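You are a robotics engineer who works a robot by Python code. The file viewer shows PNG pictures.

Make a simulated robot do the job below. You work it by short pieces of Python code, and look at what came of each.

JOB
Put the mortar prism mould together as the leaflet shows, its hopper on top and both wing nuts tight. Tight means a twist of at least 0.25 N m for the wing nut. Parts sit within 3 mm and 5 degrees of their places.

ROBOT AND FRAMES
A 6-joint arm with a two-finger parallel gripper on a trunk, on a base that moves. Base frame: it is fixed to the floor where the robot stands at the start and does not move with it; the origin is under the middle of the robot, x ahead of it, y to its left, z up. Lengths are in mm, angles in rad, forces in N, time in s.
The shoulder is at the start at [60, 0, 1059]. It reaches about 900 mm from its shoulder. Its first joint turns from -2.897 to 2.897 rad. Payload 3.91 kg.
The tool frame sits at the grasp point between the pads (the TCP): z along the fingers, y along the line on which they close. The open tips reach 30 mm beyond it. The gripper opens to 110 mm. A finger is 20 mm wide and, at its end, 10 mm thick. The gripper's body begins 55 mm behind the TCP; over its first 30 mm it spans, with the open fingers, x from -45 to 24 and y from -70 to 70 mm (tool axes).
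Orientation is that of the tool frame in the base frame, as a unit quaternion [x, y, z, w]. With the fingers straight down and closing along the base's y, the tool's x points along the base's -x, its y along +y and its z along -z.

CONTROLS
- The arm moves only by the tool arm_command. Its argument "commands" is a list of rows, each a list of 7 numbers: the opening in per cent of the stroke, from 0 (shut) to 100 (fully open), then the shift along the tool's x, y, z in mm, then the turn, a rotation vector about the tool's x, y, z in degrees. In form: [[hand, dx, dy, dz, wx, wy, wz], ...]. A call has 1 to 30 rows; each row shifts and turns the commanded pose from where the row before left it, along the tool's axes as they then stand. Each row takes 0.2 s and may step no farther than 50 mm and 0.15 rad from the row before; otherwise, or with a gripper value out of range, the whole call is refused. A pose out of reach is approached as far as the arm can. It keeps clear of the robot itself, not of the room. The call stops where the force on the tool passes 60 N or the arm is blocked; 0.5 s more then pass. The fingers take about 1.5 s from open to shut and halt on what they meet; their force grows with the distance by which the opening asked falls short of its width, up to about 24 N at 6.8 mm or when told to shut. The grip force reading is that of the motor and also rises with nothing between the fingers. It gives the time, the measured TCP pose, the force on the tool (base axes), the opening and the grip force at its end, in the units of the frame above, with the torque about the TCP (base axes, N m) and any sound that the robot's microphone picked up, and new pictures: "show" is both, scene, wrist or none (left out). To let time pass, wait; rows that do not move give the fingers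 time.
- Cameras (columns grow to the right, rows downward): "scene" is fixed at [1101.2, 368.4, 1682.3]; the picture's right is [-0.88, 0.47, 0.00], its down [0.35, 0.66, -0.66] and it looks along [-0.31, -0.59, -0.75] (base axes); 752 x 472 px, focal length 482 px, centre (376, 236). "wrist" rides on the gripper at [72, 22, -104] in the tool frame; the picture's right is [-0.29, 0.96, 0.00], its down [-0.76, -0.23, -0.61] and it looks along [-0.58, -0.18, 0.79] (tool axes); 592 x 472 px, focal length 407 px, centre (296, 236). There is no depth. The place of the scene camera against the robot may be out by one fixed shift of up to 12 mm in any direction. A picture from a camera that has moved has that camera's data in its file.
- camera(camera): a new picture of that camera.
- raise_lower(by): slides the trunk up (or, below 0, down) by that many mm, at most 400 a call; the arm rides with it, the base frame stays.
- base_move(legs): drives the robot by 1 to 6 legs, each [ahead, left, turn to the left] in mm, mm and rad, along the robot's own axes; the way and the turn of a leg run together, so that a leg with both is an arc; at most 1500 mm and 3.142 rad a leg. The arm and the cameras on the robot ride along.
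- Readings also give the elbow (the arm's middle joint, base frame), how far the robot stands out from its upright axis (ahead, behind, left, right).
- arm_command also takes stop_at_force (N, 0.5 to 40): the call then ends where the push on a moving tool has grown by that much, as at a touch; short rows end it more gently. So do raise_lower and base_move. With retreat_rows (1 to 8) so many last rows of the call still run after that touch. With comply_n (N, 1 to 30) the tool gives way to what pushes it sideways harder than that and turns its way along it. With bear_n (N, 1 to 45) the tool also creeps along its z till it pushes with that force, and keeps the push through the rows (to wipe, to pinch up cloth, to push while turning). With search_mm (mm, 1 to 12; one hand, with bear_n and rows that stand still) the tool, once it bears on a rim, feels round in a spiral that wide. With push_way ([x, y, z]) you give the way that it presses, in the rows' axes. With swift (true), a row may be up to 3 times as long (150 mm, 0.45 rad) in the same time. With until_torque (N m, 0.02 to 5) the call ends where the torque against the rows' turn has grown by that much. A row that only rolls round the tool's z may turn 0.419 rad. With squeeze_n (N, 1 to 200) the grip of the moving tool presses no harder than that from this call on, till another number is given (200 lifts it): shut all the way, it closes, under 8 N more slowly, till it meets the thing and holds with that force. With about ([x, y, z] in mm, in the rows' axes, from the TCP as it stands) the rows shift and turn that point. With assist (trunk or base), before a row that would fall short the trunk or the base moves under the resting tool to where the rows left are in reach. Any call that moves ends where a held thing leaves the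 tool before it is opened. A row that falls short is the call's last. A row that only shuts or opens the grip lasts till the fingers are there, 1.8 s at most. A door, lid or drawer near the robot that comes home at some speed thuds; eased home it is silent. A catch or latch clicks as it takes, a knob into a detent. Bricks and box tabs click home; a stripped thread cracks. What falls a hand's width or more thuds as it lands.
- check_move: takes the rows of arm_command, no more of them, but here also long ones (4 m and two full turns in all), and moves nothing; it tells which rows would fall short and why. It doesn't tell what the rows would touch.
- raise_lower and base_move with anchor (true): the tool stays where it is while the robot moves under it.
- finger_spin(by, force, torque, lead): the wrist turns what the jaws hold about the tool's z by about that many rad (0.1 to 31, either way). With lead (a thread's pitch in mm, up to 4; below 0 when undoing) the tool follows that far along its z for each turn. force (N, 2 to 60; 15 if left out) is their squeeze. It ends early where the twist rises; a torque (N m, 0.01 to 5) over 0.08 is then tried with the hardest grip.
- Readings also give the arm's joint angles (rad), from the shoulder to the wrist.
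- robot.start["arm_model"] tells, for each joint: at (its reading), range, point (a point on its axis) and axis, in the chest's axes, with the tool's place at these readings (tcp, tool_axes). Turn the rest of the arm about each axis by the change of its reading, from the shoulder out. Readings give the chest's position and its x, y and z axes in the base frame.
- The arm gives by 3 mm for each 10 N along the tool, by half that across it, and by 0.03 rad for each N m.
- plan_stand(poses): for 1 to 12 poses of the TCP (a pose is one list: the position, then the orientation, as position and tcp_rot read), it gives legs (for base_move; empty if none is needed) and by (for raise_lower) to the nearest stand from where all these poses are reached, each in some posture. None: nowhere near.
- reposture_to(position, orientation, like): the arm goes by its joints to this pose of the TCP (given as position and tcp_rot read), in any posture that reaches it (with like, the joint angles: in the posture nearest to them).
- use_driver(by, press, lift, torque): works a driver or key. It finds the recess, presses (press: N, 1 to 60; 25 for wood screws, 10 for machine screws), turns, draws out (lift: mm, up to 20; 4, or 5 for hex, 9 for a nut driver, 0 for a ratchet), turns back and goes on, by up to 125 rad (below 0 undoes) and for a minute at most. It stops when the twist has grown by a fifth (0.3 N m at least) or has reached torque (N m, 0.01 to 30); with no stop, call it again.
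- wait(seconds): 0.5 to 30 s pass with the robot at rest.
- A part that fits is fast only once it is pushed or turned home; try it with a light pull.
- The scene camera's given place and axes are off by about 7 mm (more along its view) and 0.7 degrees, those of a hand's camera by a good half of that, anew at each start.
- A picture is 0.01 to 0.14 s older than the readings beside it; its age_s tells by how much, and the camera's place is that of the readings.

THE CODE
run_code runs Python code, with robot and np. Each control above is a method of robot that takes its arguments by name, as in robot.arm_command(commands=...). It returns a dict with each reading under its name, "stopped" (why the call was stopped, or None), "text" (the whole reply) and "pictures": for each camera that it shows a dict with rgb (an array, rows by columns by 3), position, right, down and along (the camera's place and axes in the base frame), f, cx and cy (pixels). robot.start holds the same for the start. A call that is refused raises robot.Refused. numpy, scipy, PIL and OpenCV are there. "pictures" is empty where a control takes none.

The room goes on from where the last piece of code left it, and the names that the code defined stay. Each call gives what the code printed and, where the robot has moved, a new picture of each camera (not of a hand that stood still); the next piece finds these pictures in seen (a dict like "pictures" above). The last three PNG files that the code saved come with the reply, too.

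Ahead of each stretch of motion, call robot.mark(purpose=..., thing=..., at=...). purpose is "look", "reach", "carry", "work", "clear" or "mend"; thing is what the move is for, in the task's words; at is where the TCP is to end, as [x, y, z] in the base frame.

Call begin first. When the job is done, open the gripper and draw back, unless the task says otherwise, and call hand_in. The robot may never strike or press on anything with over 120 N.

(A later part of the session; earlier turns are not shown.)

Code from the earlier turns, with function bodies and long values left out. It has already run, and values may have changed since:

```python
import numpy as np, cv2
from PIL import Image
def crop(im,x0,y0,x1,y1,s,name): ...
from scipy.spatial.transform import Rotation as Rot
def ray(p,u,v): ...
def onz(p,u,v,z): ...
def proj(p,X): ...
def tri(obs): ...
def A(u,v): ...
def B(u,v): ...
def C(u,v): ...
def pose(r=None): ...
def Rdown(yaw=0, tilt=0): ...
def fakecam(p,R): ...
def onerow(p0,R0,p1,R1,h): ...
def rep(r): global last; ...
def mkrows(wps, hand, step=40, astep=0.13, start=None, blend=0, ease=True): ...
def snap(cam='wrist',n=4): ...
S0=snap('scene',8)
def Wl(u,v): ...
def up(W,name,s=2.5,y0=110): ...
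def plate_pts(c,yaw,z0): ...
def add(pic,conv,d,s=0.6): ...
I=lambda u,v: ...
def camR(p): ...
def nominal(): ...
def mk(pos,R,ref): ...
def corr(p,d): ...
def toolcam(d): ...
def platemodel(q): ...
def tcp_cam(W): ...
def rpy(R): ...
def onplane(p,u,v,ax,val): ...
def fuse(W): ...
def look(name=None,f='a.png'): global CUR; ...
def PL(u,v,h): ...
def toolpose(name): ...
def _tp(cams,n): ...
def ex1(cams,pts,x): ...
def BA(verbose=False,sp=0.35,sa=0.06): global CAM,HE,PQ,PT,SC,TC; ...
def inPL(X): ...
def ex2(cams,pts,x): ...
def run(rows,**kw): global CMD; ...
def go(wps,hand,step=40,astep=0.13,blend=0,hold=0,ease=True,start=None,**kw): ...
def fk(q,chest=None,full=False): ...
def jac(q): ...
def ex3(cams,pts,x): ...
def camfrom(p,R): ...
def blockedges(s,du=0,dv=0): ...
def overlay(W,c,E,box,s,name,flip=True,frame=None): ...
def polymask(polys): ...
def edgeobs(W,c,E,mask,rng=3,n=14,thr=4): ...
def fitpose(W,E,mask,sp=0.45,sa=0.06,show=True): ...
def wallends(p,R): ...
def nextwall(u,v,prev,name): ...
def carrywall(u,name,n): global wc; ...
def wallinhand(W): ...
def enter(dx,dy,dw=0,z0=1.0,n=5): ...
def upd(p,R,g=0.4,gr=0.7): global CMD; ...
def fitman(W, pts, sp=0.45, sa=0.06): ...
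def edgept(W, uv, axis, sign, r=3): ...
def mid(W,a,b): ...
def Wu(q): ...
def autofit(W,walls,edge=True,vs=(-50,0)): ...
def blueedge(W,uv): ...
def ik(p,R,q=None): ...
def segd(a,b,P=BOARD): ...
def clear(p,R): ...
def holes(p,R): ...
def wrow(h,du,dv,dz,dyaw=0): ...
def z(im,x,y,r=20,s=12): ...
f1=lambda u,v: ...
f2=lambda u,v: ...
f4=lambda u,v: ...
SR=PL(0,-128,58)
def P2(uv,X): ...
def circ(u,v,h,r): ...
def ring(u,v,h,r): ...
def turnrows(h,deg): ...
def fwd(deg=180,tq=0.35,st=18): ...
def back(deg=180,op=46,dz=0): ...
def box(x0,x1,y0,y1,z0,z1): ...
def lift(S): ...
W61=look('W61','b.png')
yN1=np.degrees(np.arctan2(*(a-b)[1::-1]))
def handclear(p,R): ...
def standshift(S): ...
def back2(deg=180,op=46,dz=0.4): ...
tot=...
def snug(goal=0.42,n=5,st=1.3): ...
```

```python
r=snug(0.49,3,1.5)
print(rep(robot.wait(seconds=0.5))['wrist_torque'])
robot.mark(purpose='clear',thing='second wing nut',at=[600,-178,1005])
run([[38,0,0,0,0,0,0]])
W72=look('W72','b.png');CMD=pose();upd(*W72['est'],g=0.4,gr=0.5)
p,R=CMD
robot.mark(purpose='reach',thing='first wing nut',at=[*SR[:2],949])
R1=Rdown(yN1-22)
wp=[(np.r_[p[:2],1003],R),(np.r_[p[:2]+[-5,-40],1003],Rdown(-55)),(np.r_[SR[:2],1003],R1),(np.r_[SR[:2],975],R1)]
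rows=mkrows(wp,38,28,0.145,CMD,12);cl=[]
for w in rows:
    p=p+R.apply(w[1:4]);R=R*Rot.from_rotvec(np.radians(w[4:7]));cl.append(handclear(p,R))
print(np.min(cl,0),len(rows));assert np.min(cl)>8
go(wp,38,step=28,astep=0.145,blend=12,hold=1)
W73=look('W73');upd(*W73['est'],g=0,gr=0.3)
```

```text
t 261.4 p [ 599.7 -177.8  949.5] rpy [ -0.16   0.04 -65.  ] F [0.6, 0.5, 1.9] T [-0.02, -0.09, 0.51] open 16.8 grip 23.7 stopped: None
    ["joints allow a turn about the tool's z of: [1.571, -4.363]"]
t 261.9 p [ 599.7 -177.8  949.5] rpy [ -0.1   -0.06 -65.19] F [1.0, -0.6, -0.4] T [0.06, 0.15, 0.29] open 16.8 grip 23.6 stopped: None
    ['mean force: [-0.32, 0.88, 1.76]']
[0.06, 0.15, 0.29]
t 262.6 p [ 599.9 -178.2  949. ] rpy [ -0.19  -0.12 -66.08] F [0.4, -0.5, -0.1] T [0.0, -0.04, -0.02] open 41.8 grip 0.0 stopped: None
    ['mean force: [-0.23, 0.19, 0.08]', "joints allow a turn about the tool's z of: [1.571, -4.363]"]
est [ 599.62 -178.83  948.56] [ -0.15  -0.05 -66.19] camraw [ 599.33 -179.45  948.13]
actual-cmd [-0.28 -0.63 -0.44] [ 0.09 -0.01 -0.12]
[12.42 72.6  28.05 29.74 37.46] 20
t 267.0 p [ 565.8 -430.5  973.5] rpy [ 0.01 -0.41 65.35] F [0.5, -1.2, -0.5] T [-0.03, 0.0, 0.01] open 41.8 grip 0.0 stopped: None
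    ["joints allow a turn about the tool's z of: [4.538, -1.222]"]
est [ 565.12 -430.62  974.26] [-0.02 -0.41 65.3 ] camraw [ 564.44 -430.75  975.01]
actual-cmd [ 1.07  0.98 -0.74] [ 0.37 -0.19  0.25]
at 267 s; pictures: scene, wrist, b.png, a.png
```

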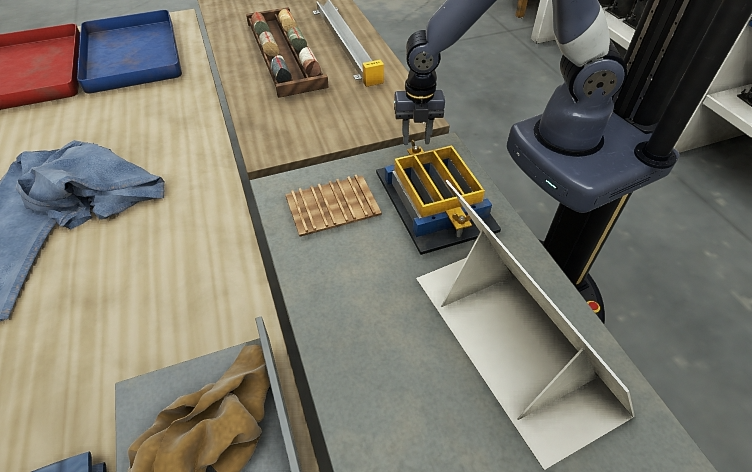

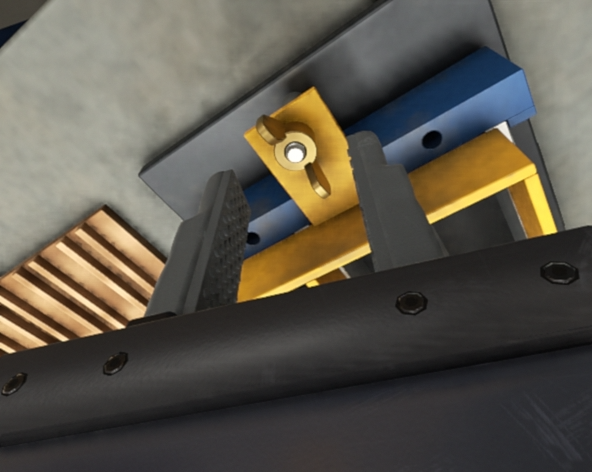

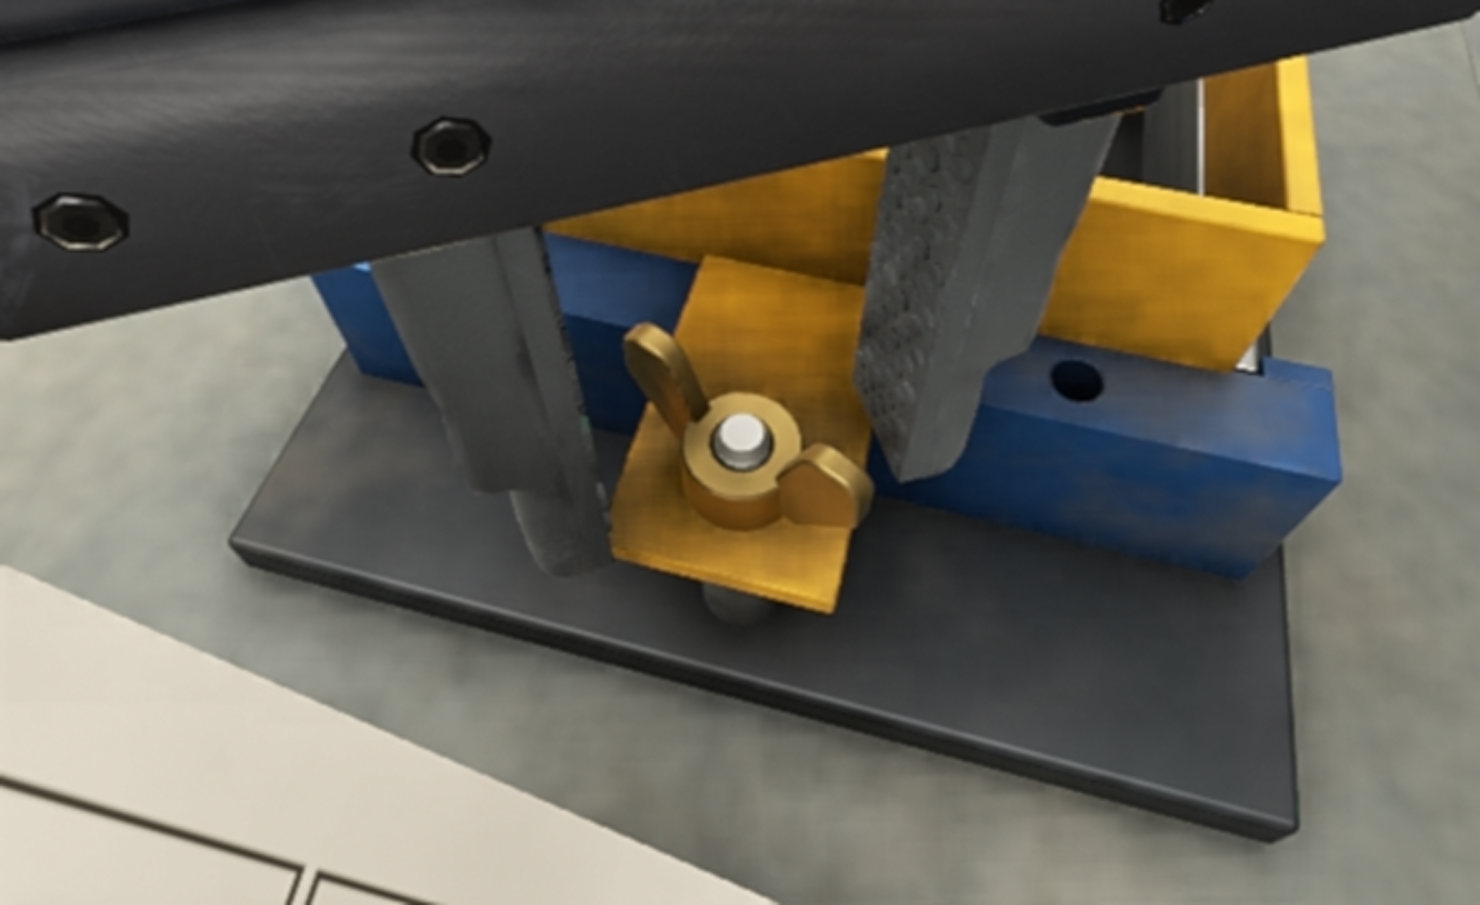

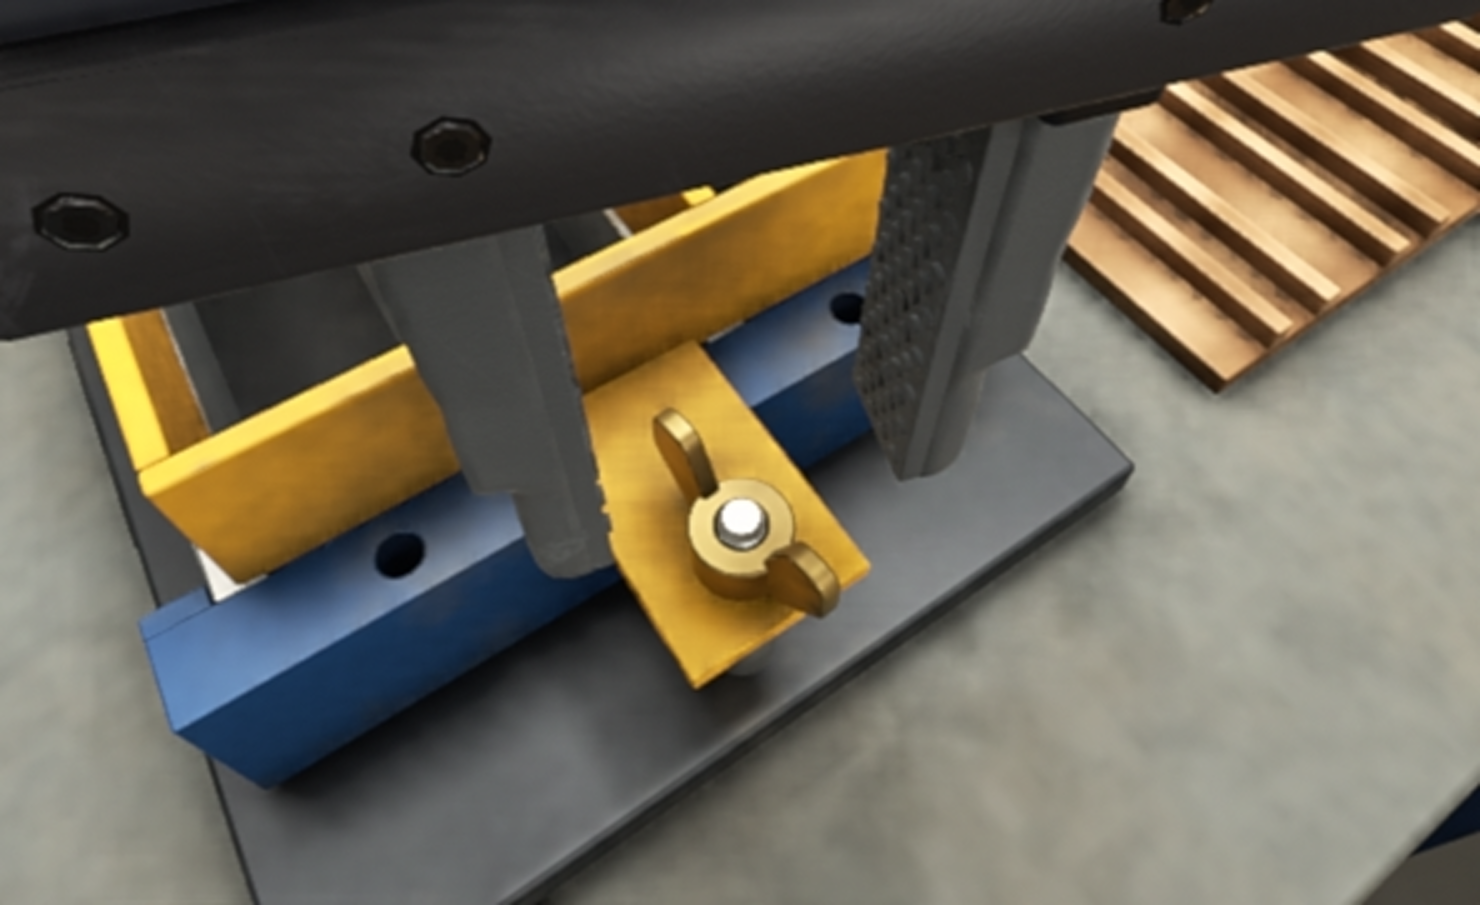

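```python
pts=P2((741,519),(0,-128,58))+P2((400,555),(-50,-93,40))+P2((1134,466),(98.6,-143.7,0))
p,R=fitman(W73,pts,sp=0.7);print(inPL(p))
CMD=(p+0.35*(CMD[0]-p),CMD[1])
go([(PL(0,-128,78.8),R1)],38,step=12,hold=1)
robot.mark(purpose='work',thing='first wing nut',at=[*SR[:2],949])
r=run([[0,0,0,0,0,0,0]])
r=run([[0,0,0,0,0,0,4]]*20,until_torque=0.38)
W74=look('W74');S4=snap('scene',8);crop(S4['rgb'],370,120,520,260,7,'b.png')
```

```text
delta [-0.37  0.34 -0.06  0.01  0.    0.02] res [-0.24 -0.    0.3   0.19  0.08 -0.28]
[   0.5  -126.59  104.02]
t 268.4 p [ 566.2 -431.7  949.3] rpy [-0.09 -0.35 65.35] F [0.4, -0.1, -0.1] T [-0.03, 0.01, 0.02] open 41.8 grip 0.1 stopped: None
    ["joints allow a turn about the tool's z of: [4.538, -1.222]"]
t 269.4 p [ 565.8 -431.9  949.4] rpy [ 0.01 -0.41 65.35] F [0.0, 1.7, 0.7] T [-0.07, -0.06, 0.02] open 15.8 grip 24.1 stopped: None
    ['mean force: [-0.18, 0.18, 0.32]', "joints allow a turn about the tool's z of: [4.538, -1.222]"]
t 270.7 p [ 566.2 -431.5  949.5] rpy [ 0.4  -0.22 56.82] F [-2.1, 0.6, 1.3] T [0.09, 0.05, 0.04] open 16.6 grip 23.8 stopped: stopped in row 3: the torque grew by the amount asked; the commanded pose is now the measured one
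    ["joints allow a turn about the tool's z of: [4.538, -1.396]", 'stopped in row 3: the torque grew by the amount asked; the commanded pose is now the measured one']
est [ 565.29 -431.02  949.15] [ 0.33 -0.25 56.81] camraw [ 564.38 -430.53  948.8 ]
at 271 s; pictures: scene, wrist, a.png, b.png
```

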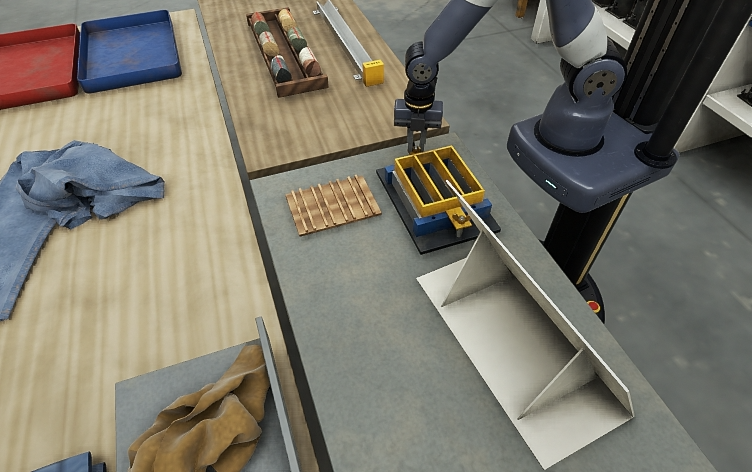

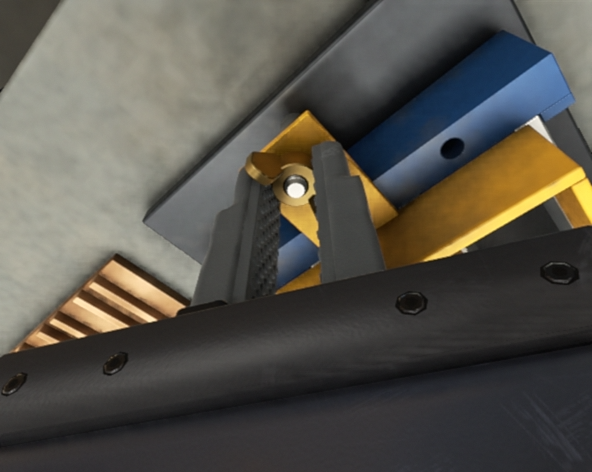

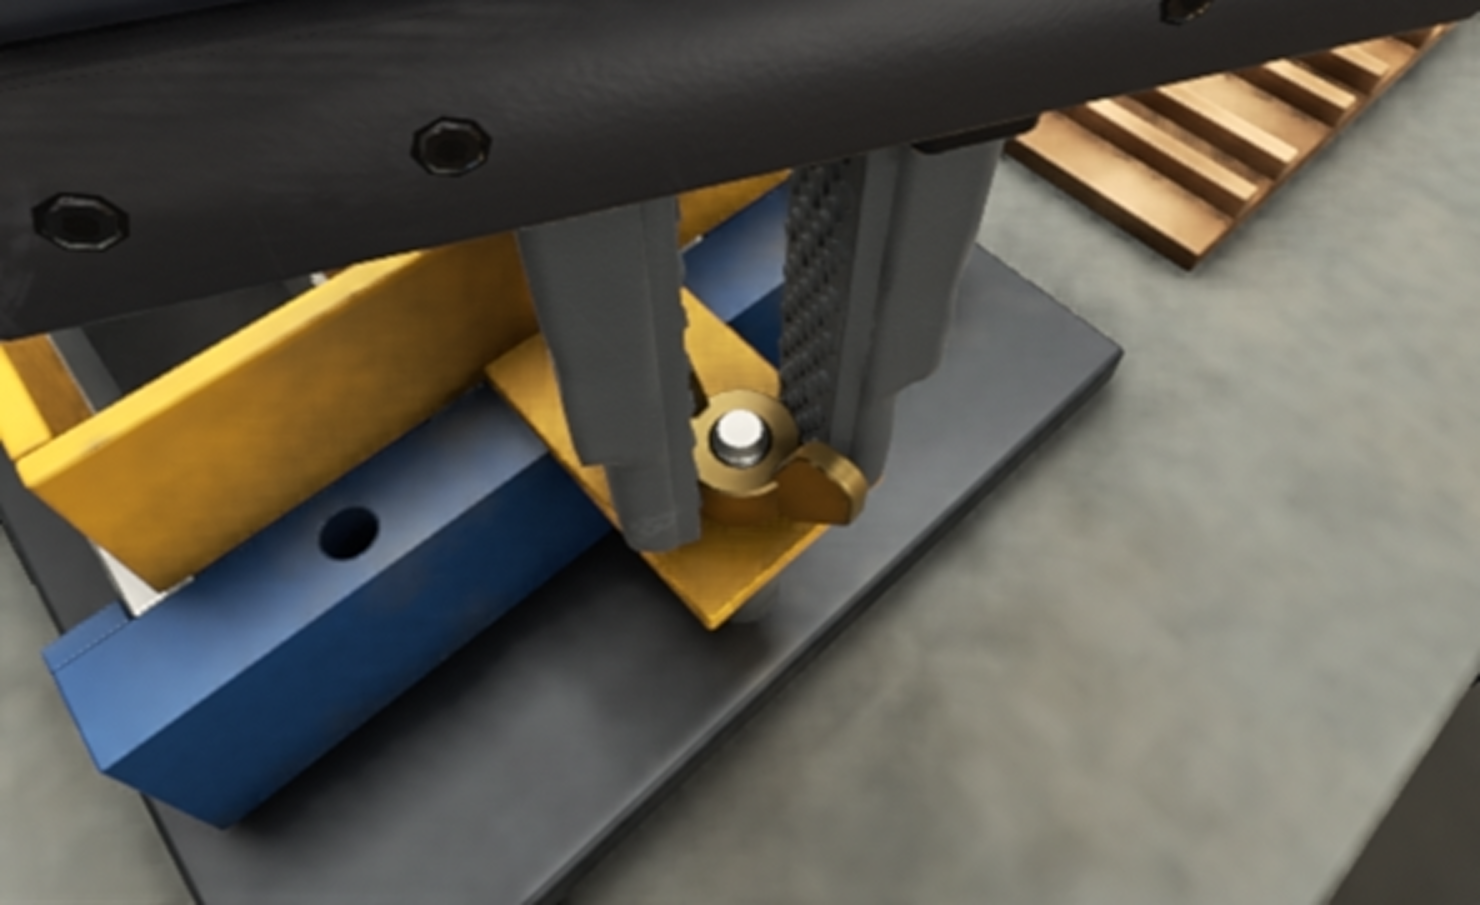

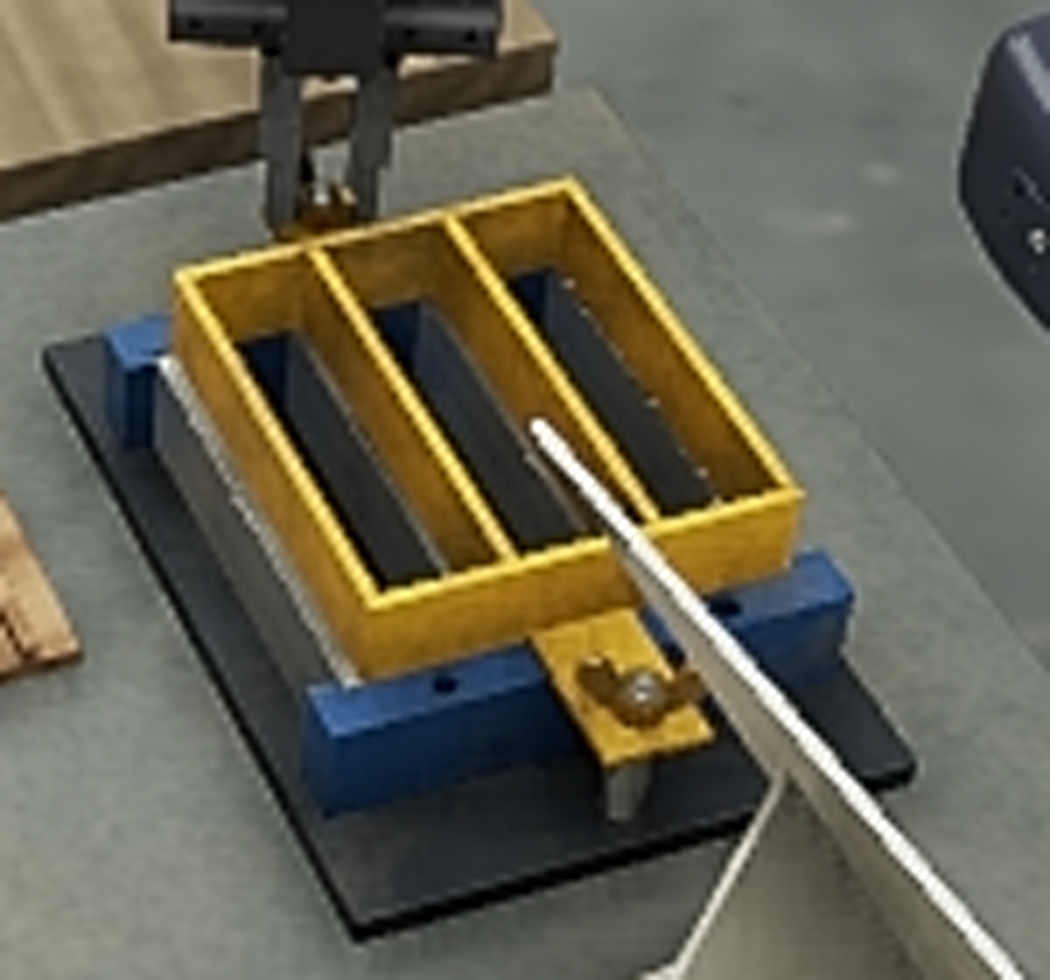

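```python
r=snug(0.55,7,1.4)
W75=look('W75')
def wingdir(W,uv):
    c=camfrom(*W['est']);d=onz(c,*Wl(*uv[0]),935)-onz(c,*Wl(*uv[1]),928.2);return np.degrees(np.arctan2(d[1],d[0]))
```

```text
t 271.1 p [ 566.2 -431.4  949.5] rpy [ 0.3  -0.16 56.21] F [-0.2, -1.0, 0.8] T [0.08, 0.0, 0.49] open 16.6 grip 23.5 stopped: None
    ["joints allow a turn about the tool's z of: [4.363, -1.396]"]
t 271.5 p [ 566.2 -431.4  949.5] rpy [ 0.25 -0.26 55.18] F [0.6, -2.1, 1.7] T [-0.14, 0.06, 0.57] open 17.0 grip 24.1 stopped: None
    ["joints allow a turn about the tool's z of: [4.363, -1.571]"]
est [ 565.43 -431.44  948.79] [ 0.29 -0.26 55.18] camraw [ 564.65 -431.48  948.09]
at 271 s; pictures: scene, wrist, a.png
```

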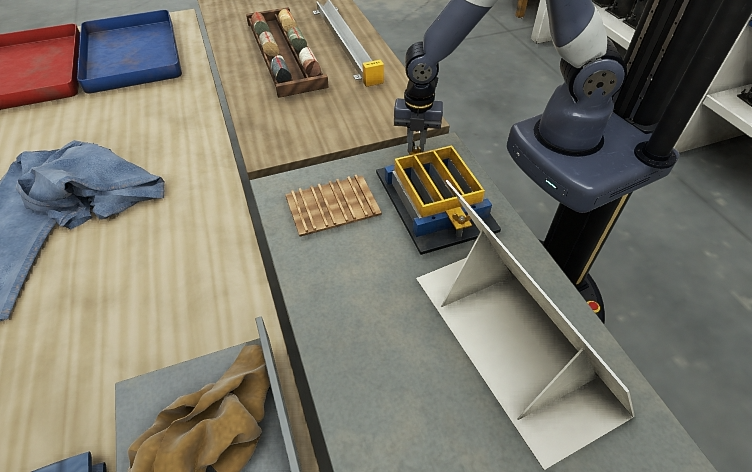

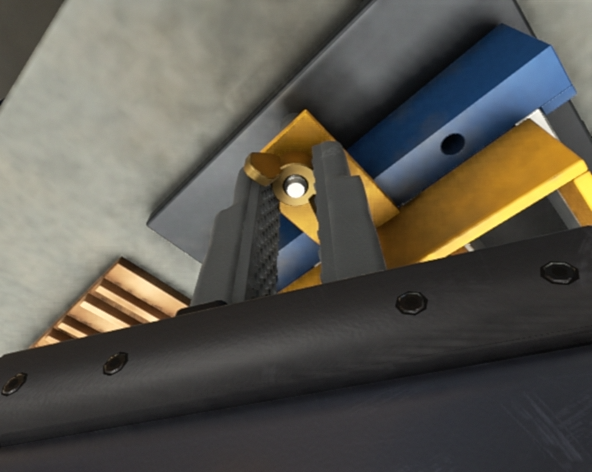

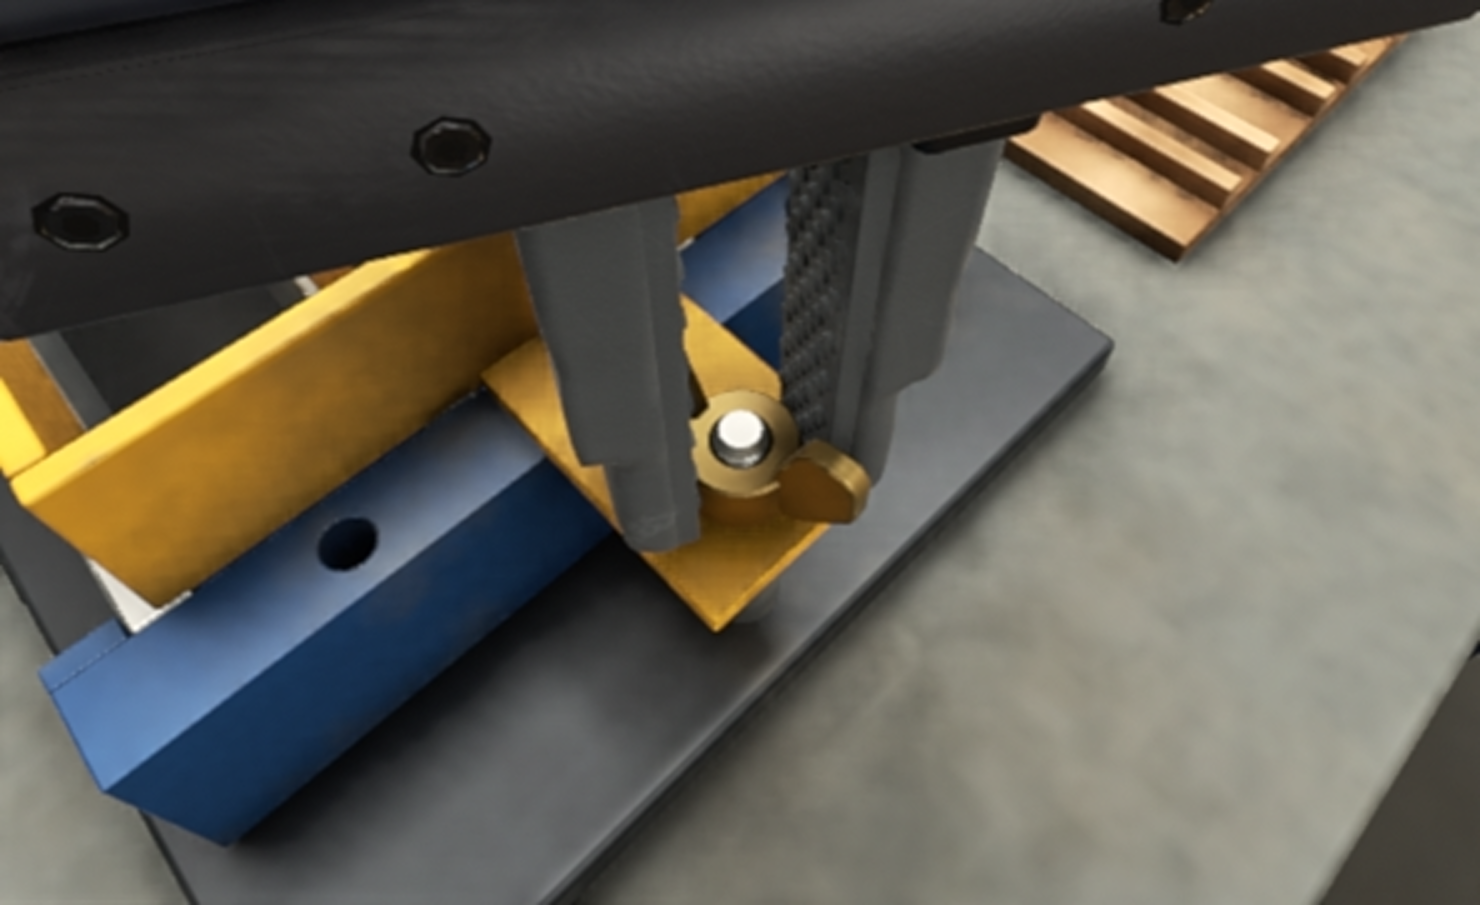

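```python
r=snug(0.64,3,1.4)
robot.mark(purpose='clear',thing='first wing nut',at=[500,-345,1130])
run([[38,0,0,0,0,0,0]])
W76=look('W76','b.png');CMD=pose()
p,R=CMD
go([(np.r_[p[:2],1015],R,38),((500,-345,1130),Rdown(0),100)],100,step=30,astep=0.145,blend=15,hold=1)
W77=look('W77');S5=snap('scene',8);crop(S5['rgb'],370,120,520,260,7,'c.png');print(standshift(S5))
```

```text
t 271.9 p [ 566.2 -431.3  949.5] rpy [ 0.2 -0.1 54. ] F [1.1, -1.3, -0.6] T [0.07, 0.04, 0.68] open 17.1 grip 23.9 stopped: None
    ["joints allow a turn about the tool's z of: [4.363, -1.571]"]
t 272.6 p [ 564.5 -431.6  949.1] rpy [ 0.26 -0.25 52.31] F [-1.1, 0.1, 0.0] T [-0.01, 0.0, 0.0] open 42.1 grip 0.0 stopped: None
    ['mean force: [0.61, 0.02, -0.59]', "joints allow a turn about the tool's z of: [4.363, -1.571]"]
est [ 563.43 -431.48  948.65] [ 0.33 -0.28 52.38] camraw [ 562.35 -431.37  948.21]
t 275.9 p [ 500.  -345.6 1129.9] rpy [0.   0.   0.46] F [-0.5, 0.5, 0.6] T [-0.02, 0.01, -0.01] open 110.3 grip 0.0 stopped: None
    ["joints allow a turn about the tool's z of: [3.316, -2.618]"]
est [ 500.38 -345.48 1129.57] [-0.   -0.04  0.38] camraw [ 500.76 -345.37 1129.25]
[0.02 0.05 0.   0.  ]
at 276 s; pictures: scene, wrist, b.png, a.png, c.png
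```

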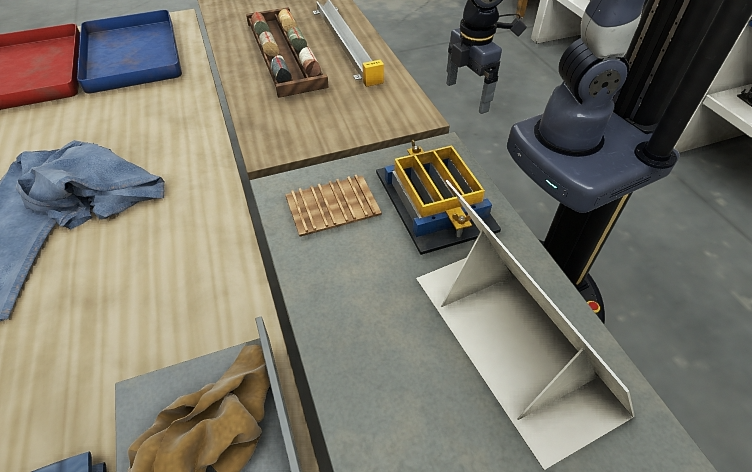

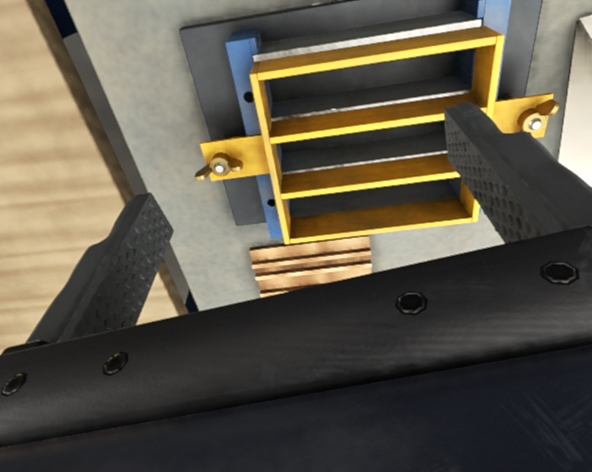

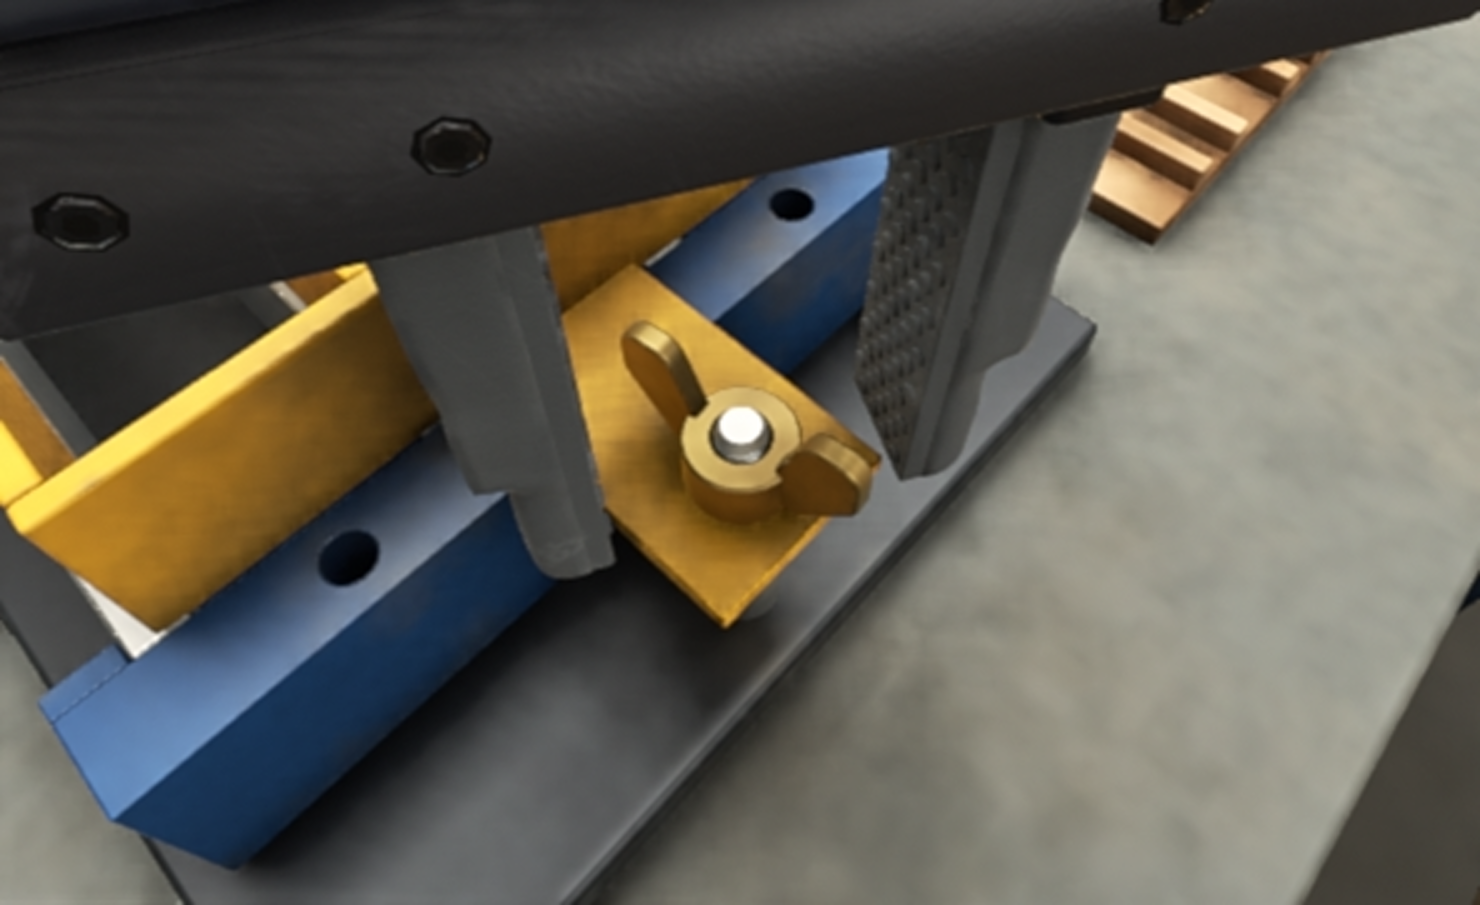

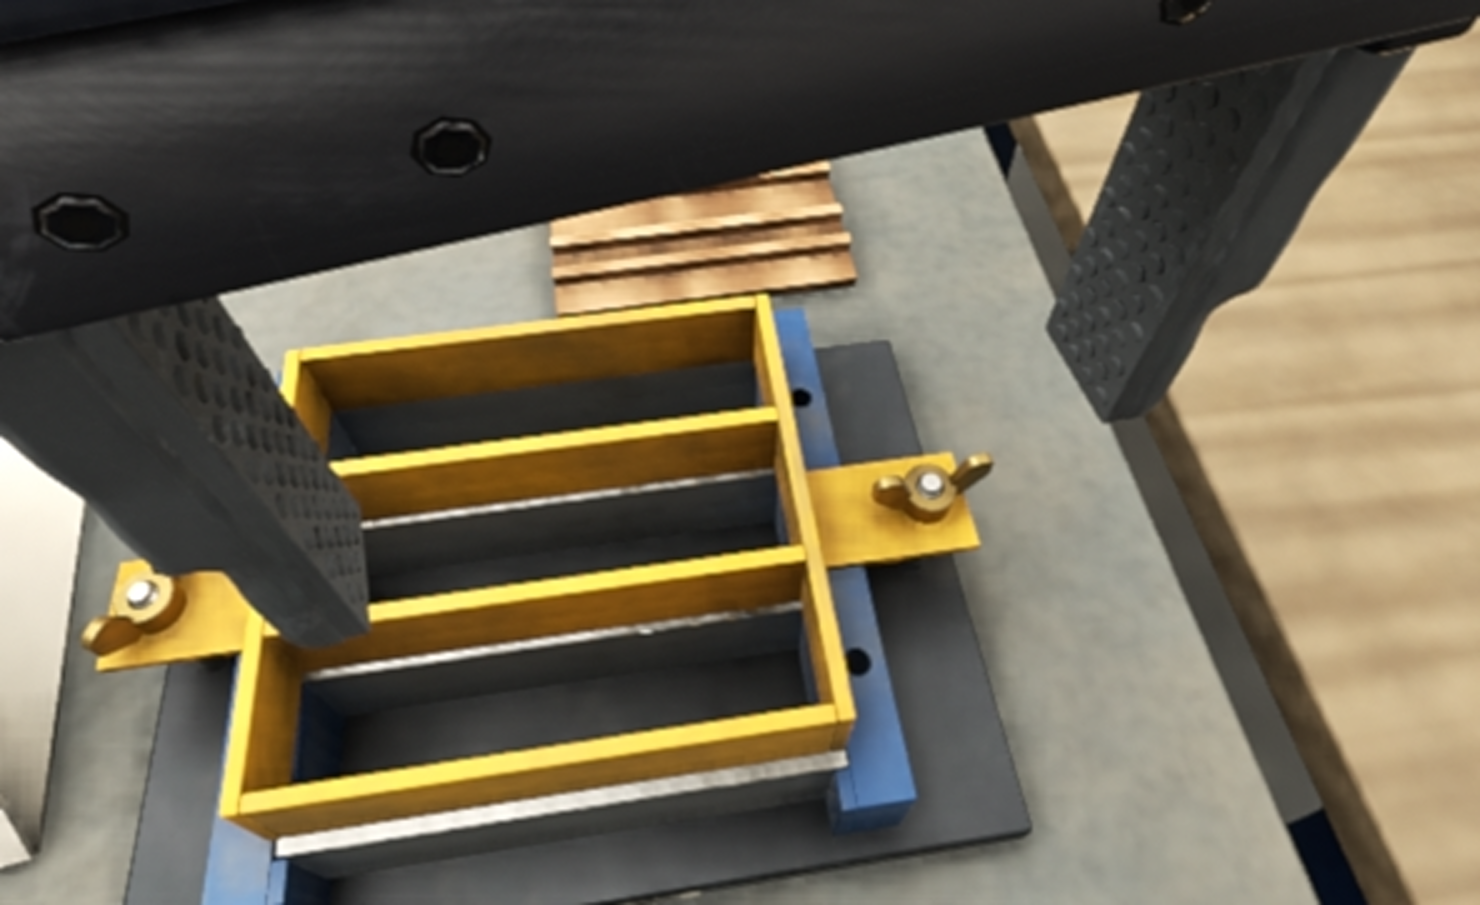

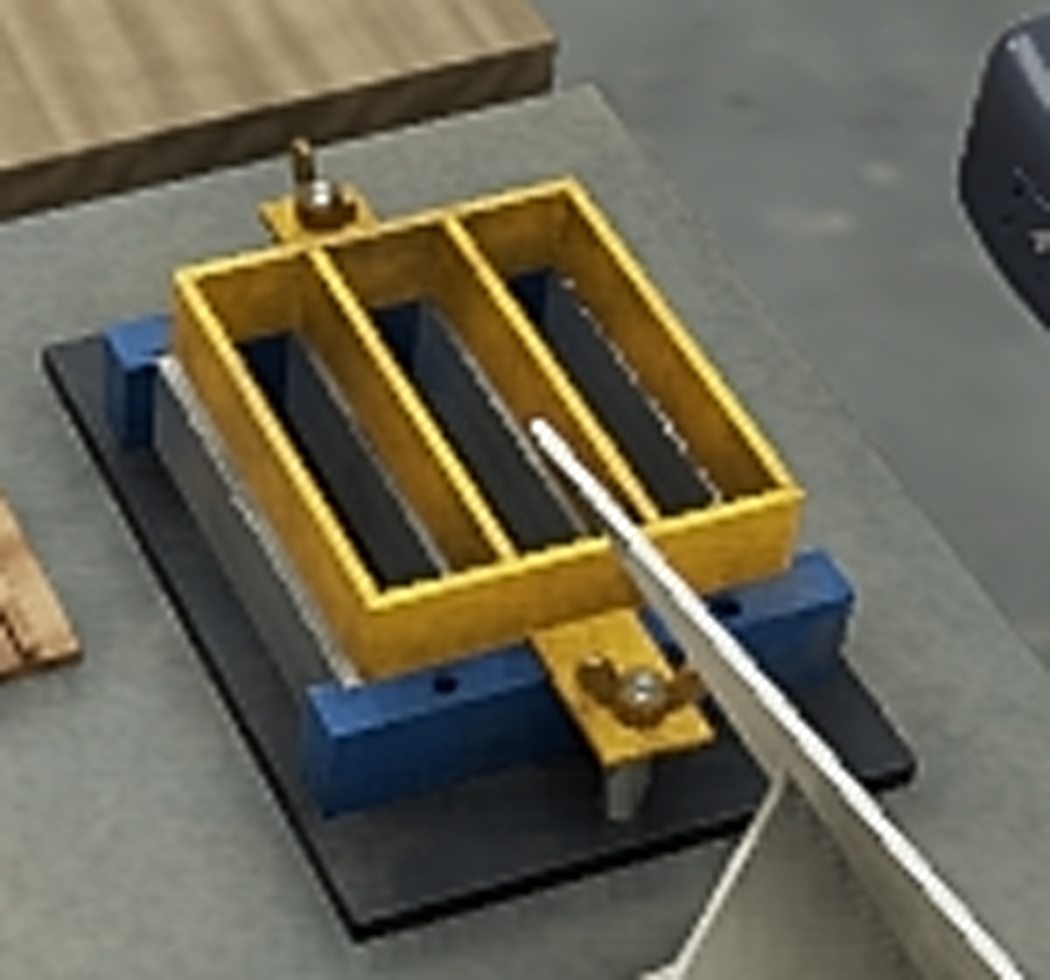

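```python
pts=P2((930,483),(0,-128,58))+P2((139,592),(0,128,58))+P2((1032,828),(-98.6,-143.7,0))+P2((889,341),(98.6,-143.7,0))
p,R=fitman(W77,pts,sp=0.7);c=camfrom(p,R)
H=np.array([inPL(onz(c,*Wl(*uv),PQ[2]+74.3)) for uv in[(768,294),(287,352),(221,817),(854,719)]]);print('hopper corners',H,'centre',H.mean(0))
print('block B holes',[inPL(onz(c,*Wl(*uv),PQ[2]+40)) for uv in[(801,397),(858,661)]])
c2=camfrom(*W72['est']);print('block A hole',inPL(onz(c2,*Wl(1077,381),PQ[2]+40)))
for W,a,b in[(W61,(661,322),(829,512)),(W73,(673,418),(826,588)),(W76,(645,330),(860,476))]:
    cc=camfrom(*W['est']);d=onz(cc,*Wl(*a),936)-onz(cc,*Wl(*b),936);print(np.degrees(np.arctan2(d[1],d[0])))
E=box(-75,75,-85,85,40,74.3)+box(-92,92,80,102,0,40)+box(-92,92,-102,-80,0,40)
overlay(W77,c,E,(170,0,570,260),3.5,'a.png')
d=np.abs(S5['rgb'].astype(int)-S0['rgb']).clip(0,80)*3
Image.fromarray(cv2.resize(d.astype(np.uint8),None,fx=1.8,fy=1.8)).save('b.png')
```

```text
delta [-0.03  0.15 -0.03  0.01 -0.01  0.02] res [-0.11  0.57  0.15  0.08  0.14 -0.35 -0.16 -0.35]
hopper corners [[ 75.16 -84.53  74.3 ]
 [ 75.07  85.6   74.3 ]
 [-74.61  85.56  74.3 ]
 [-75.22 -83.29  74.3 ]] centre [ 0.1   0.84 74.3 ]
block B holes [array([ 51.02, -93.81,  40.  ]), array([-49.27, -93.4 ,  40.  ])]
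block A hole [-50.95  93.32  40.  ]
87.051874322297
87.1630391936461
86.27026535569811
at 276 s; pictures: a.png, b.png
```

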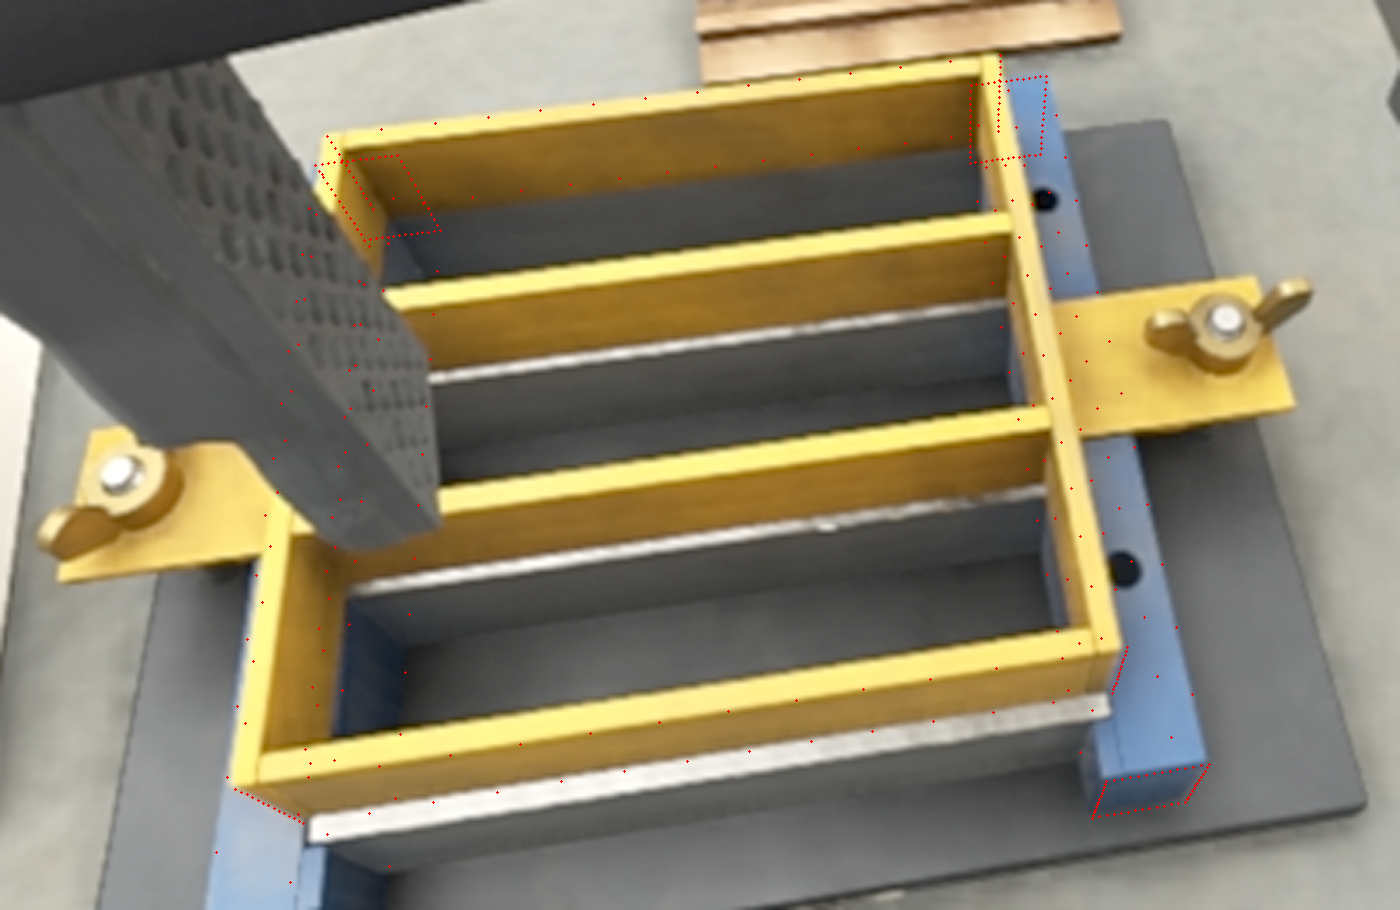

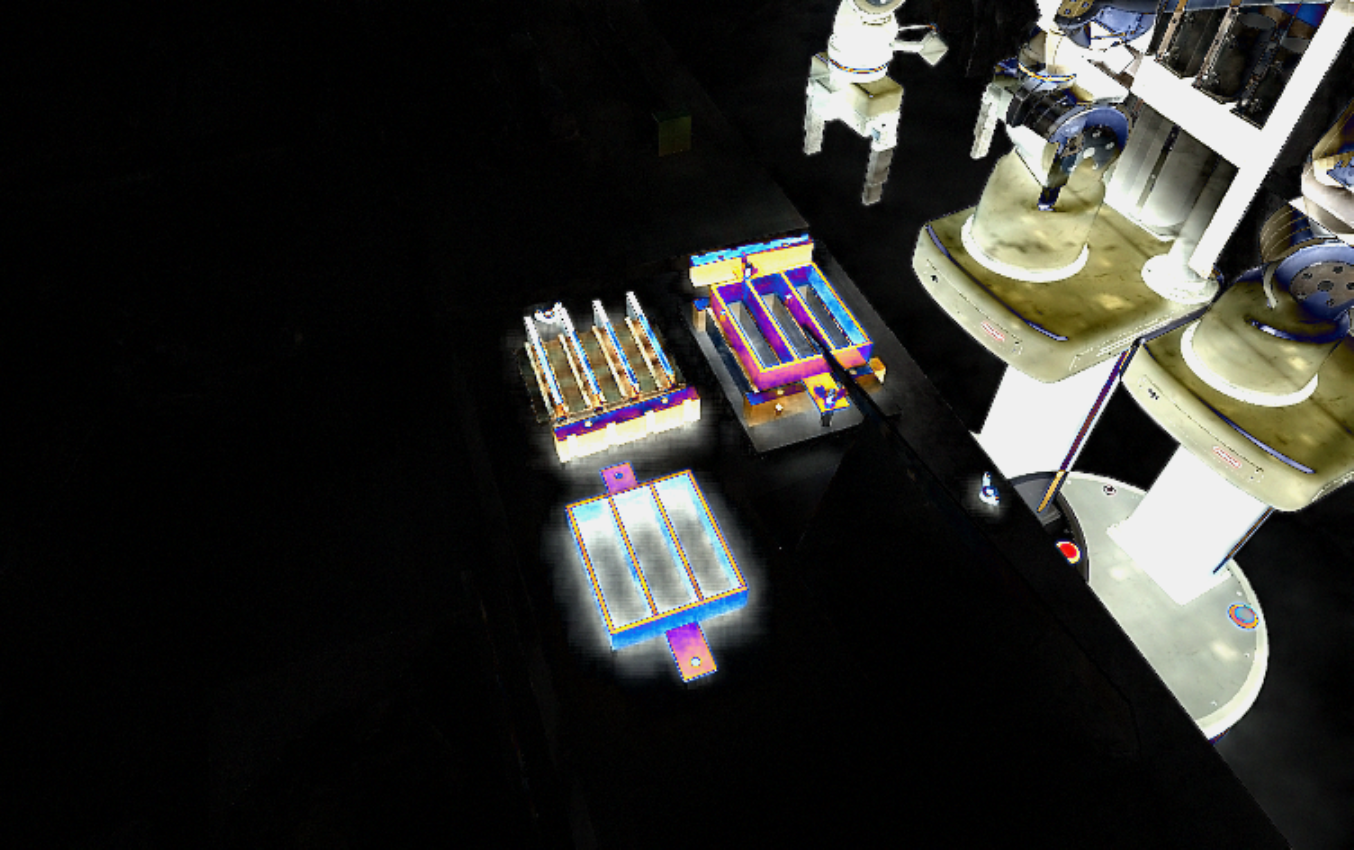

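Request:
hand_in()

```text
Handed in.
```

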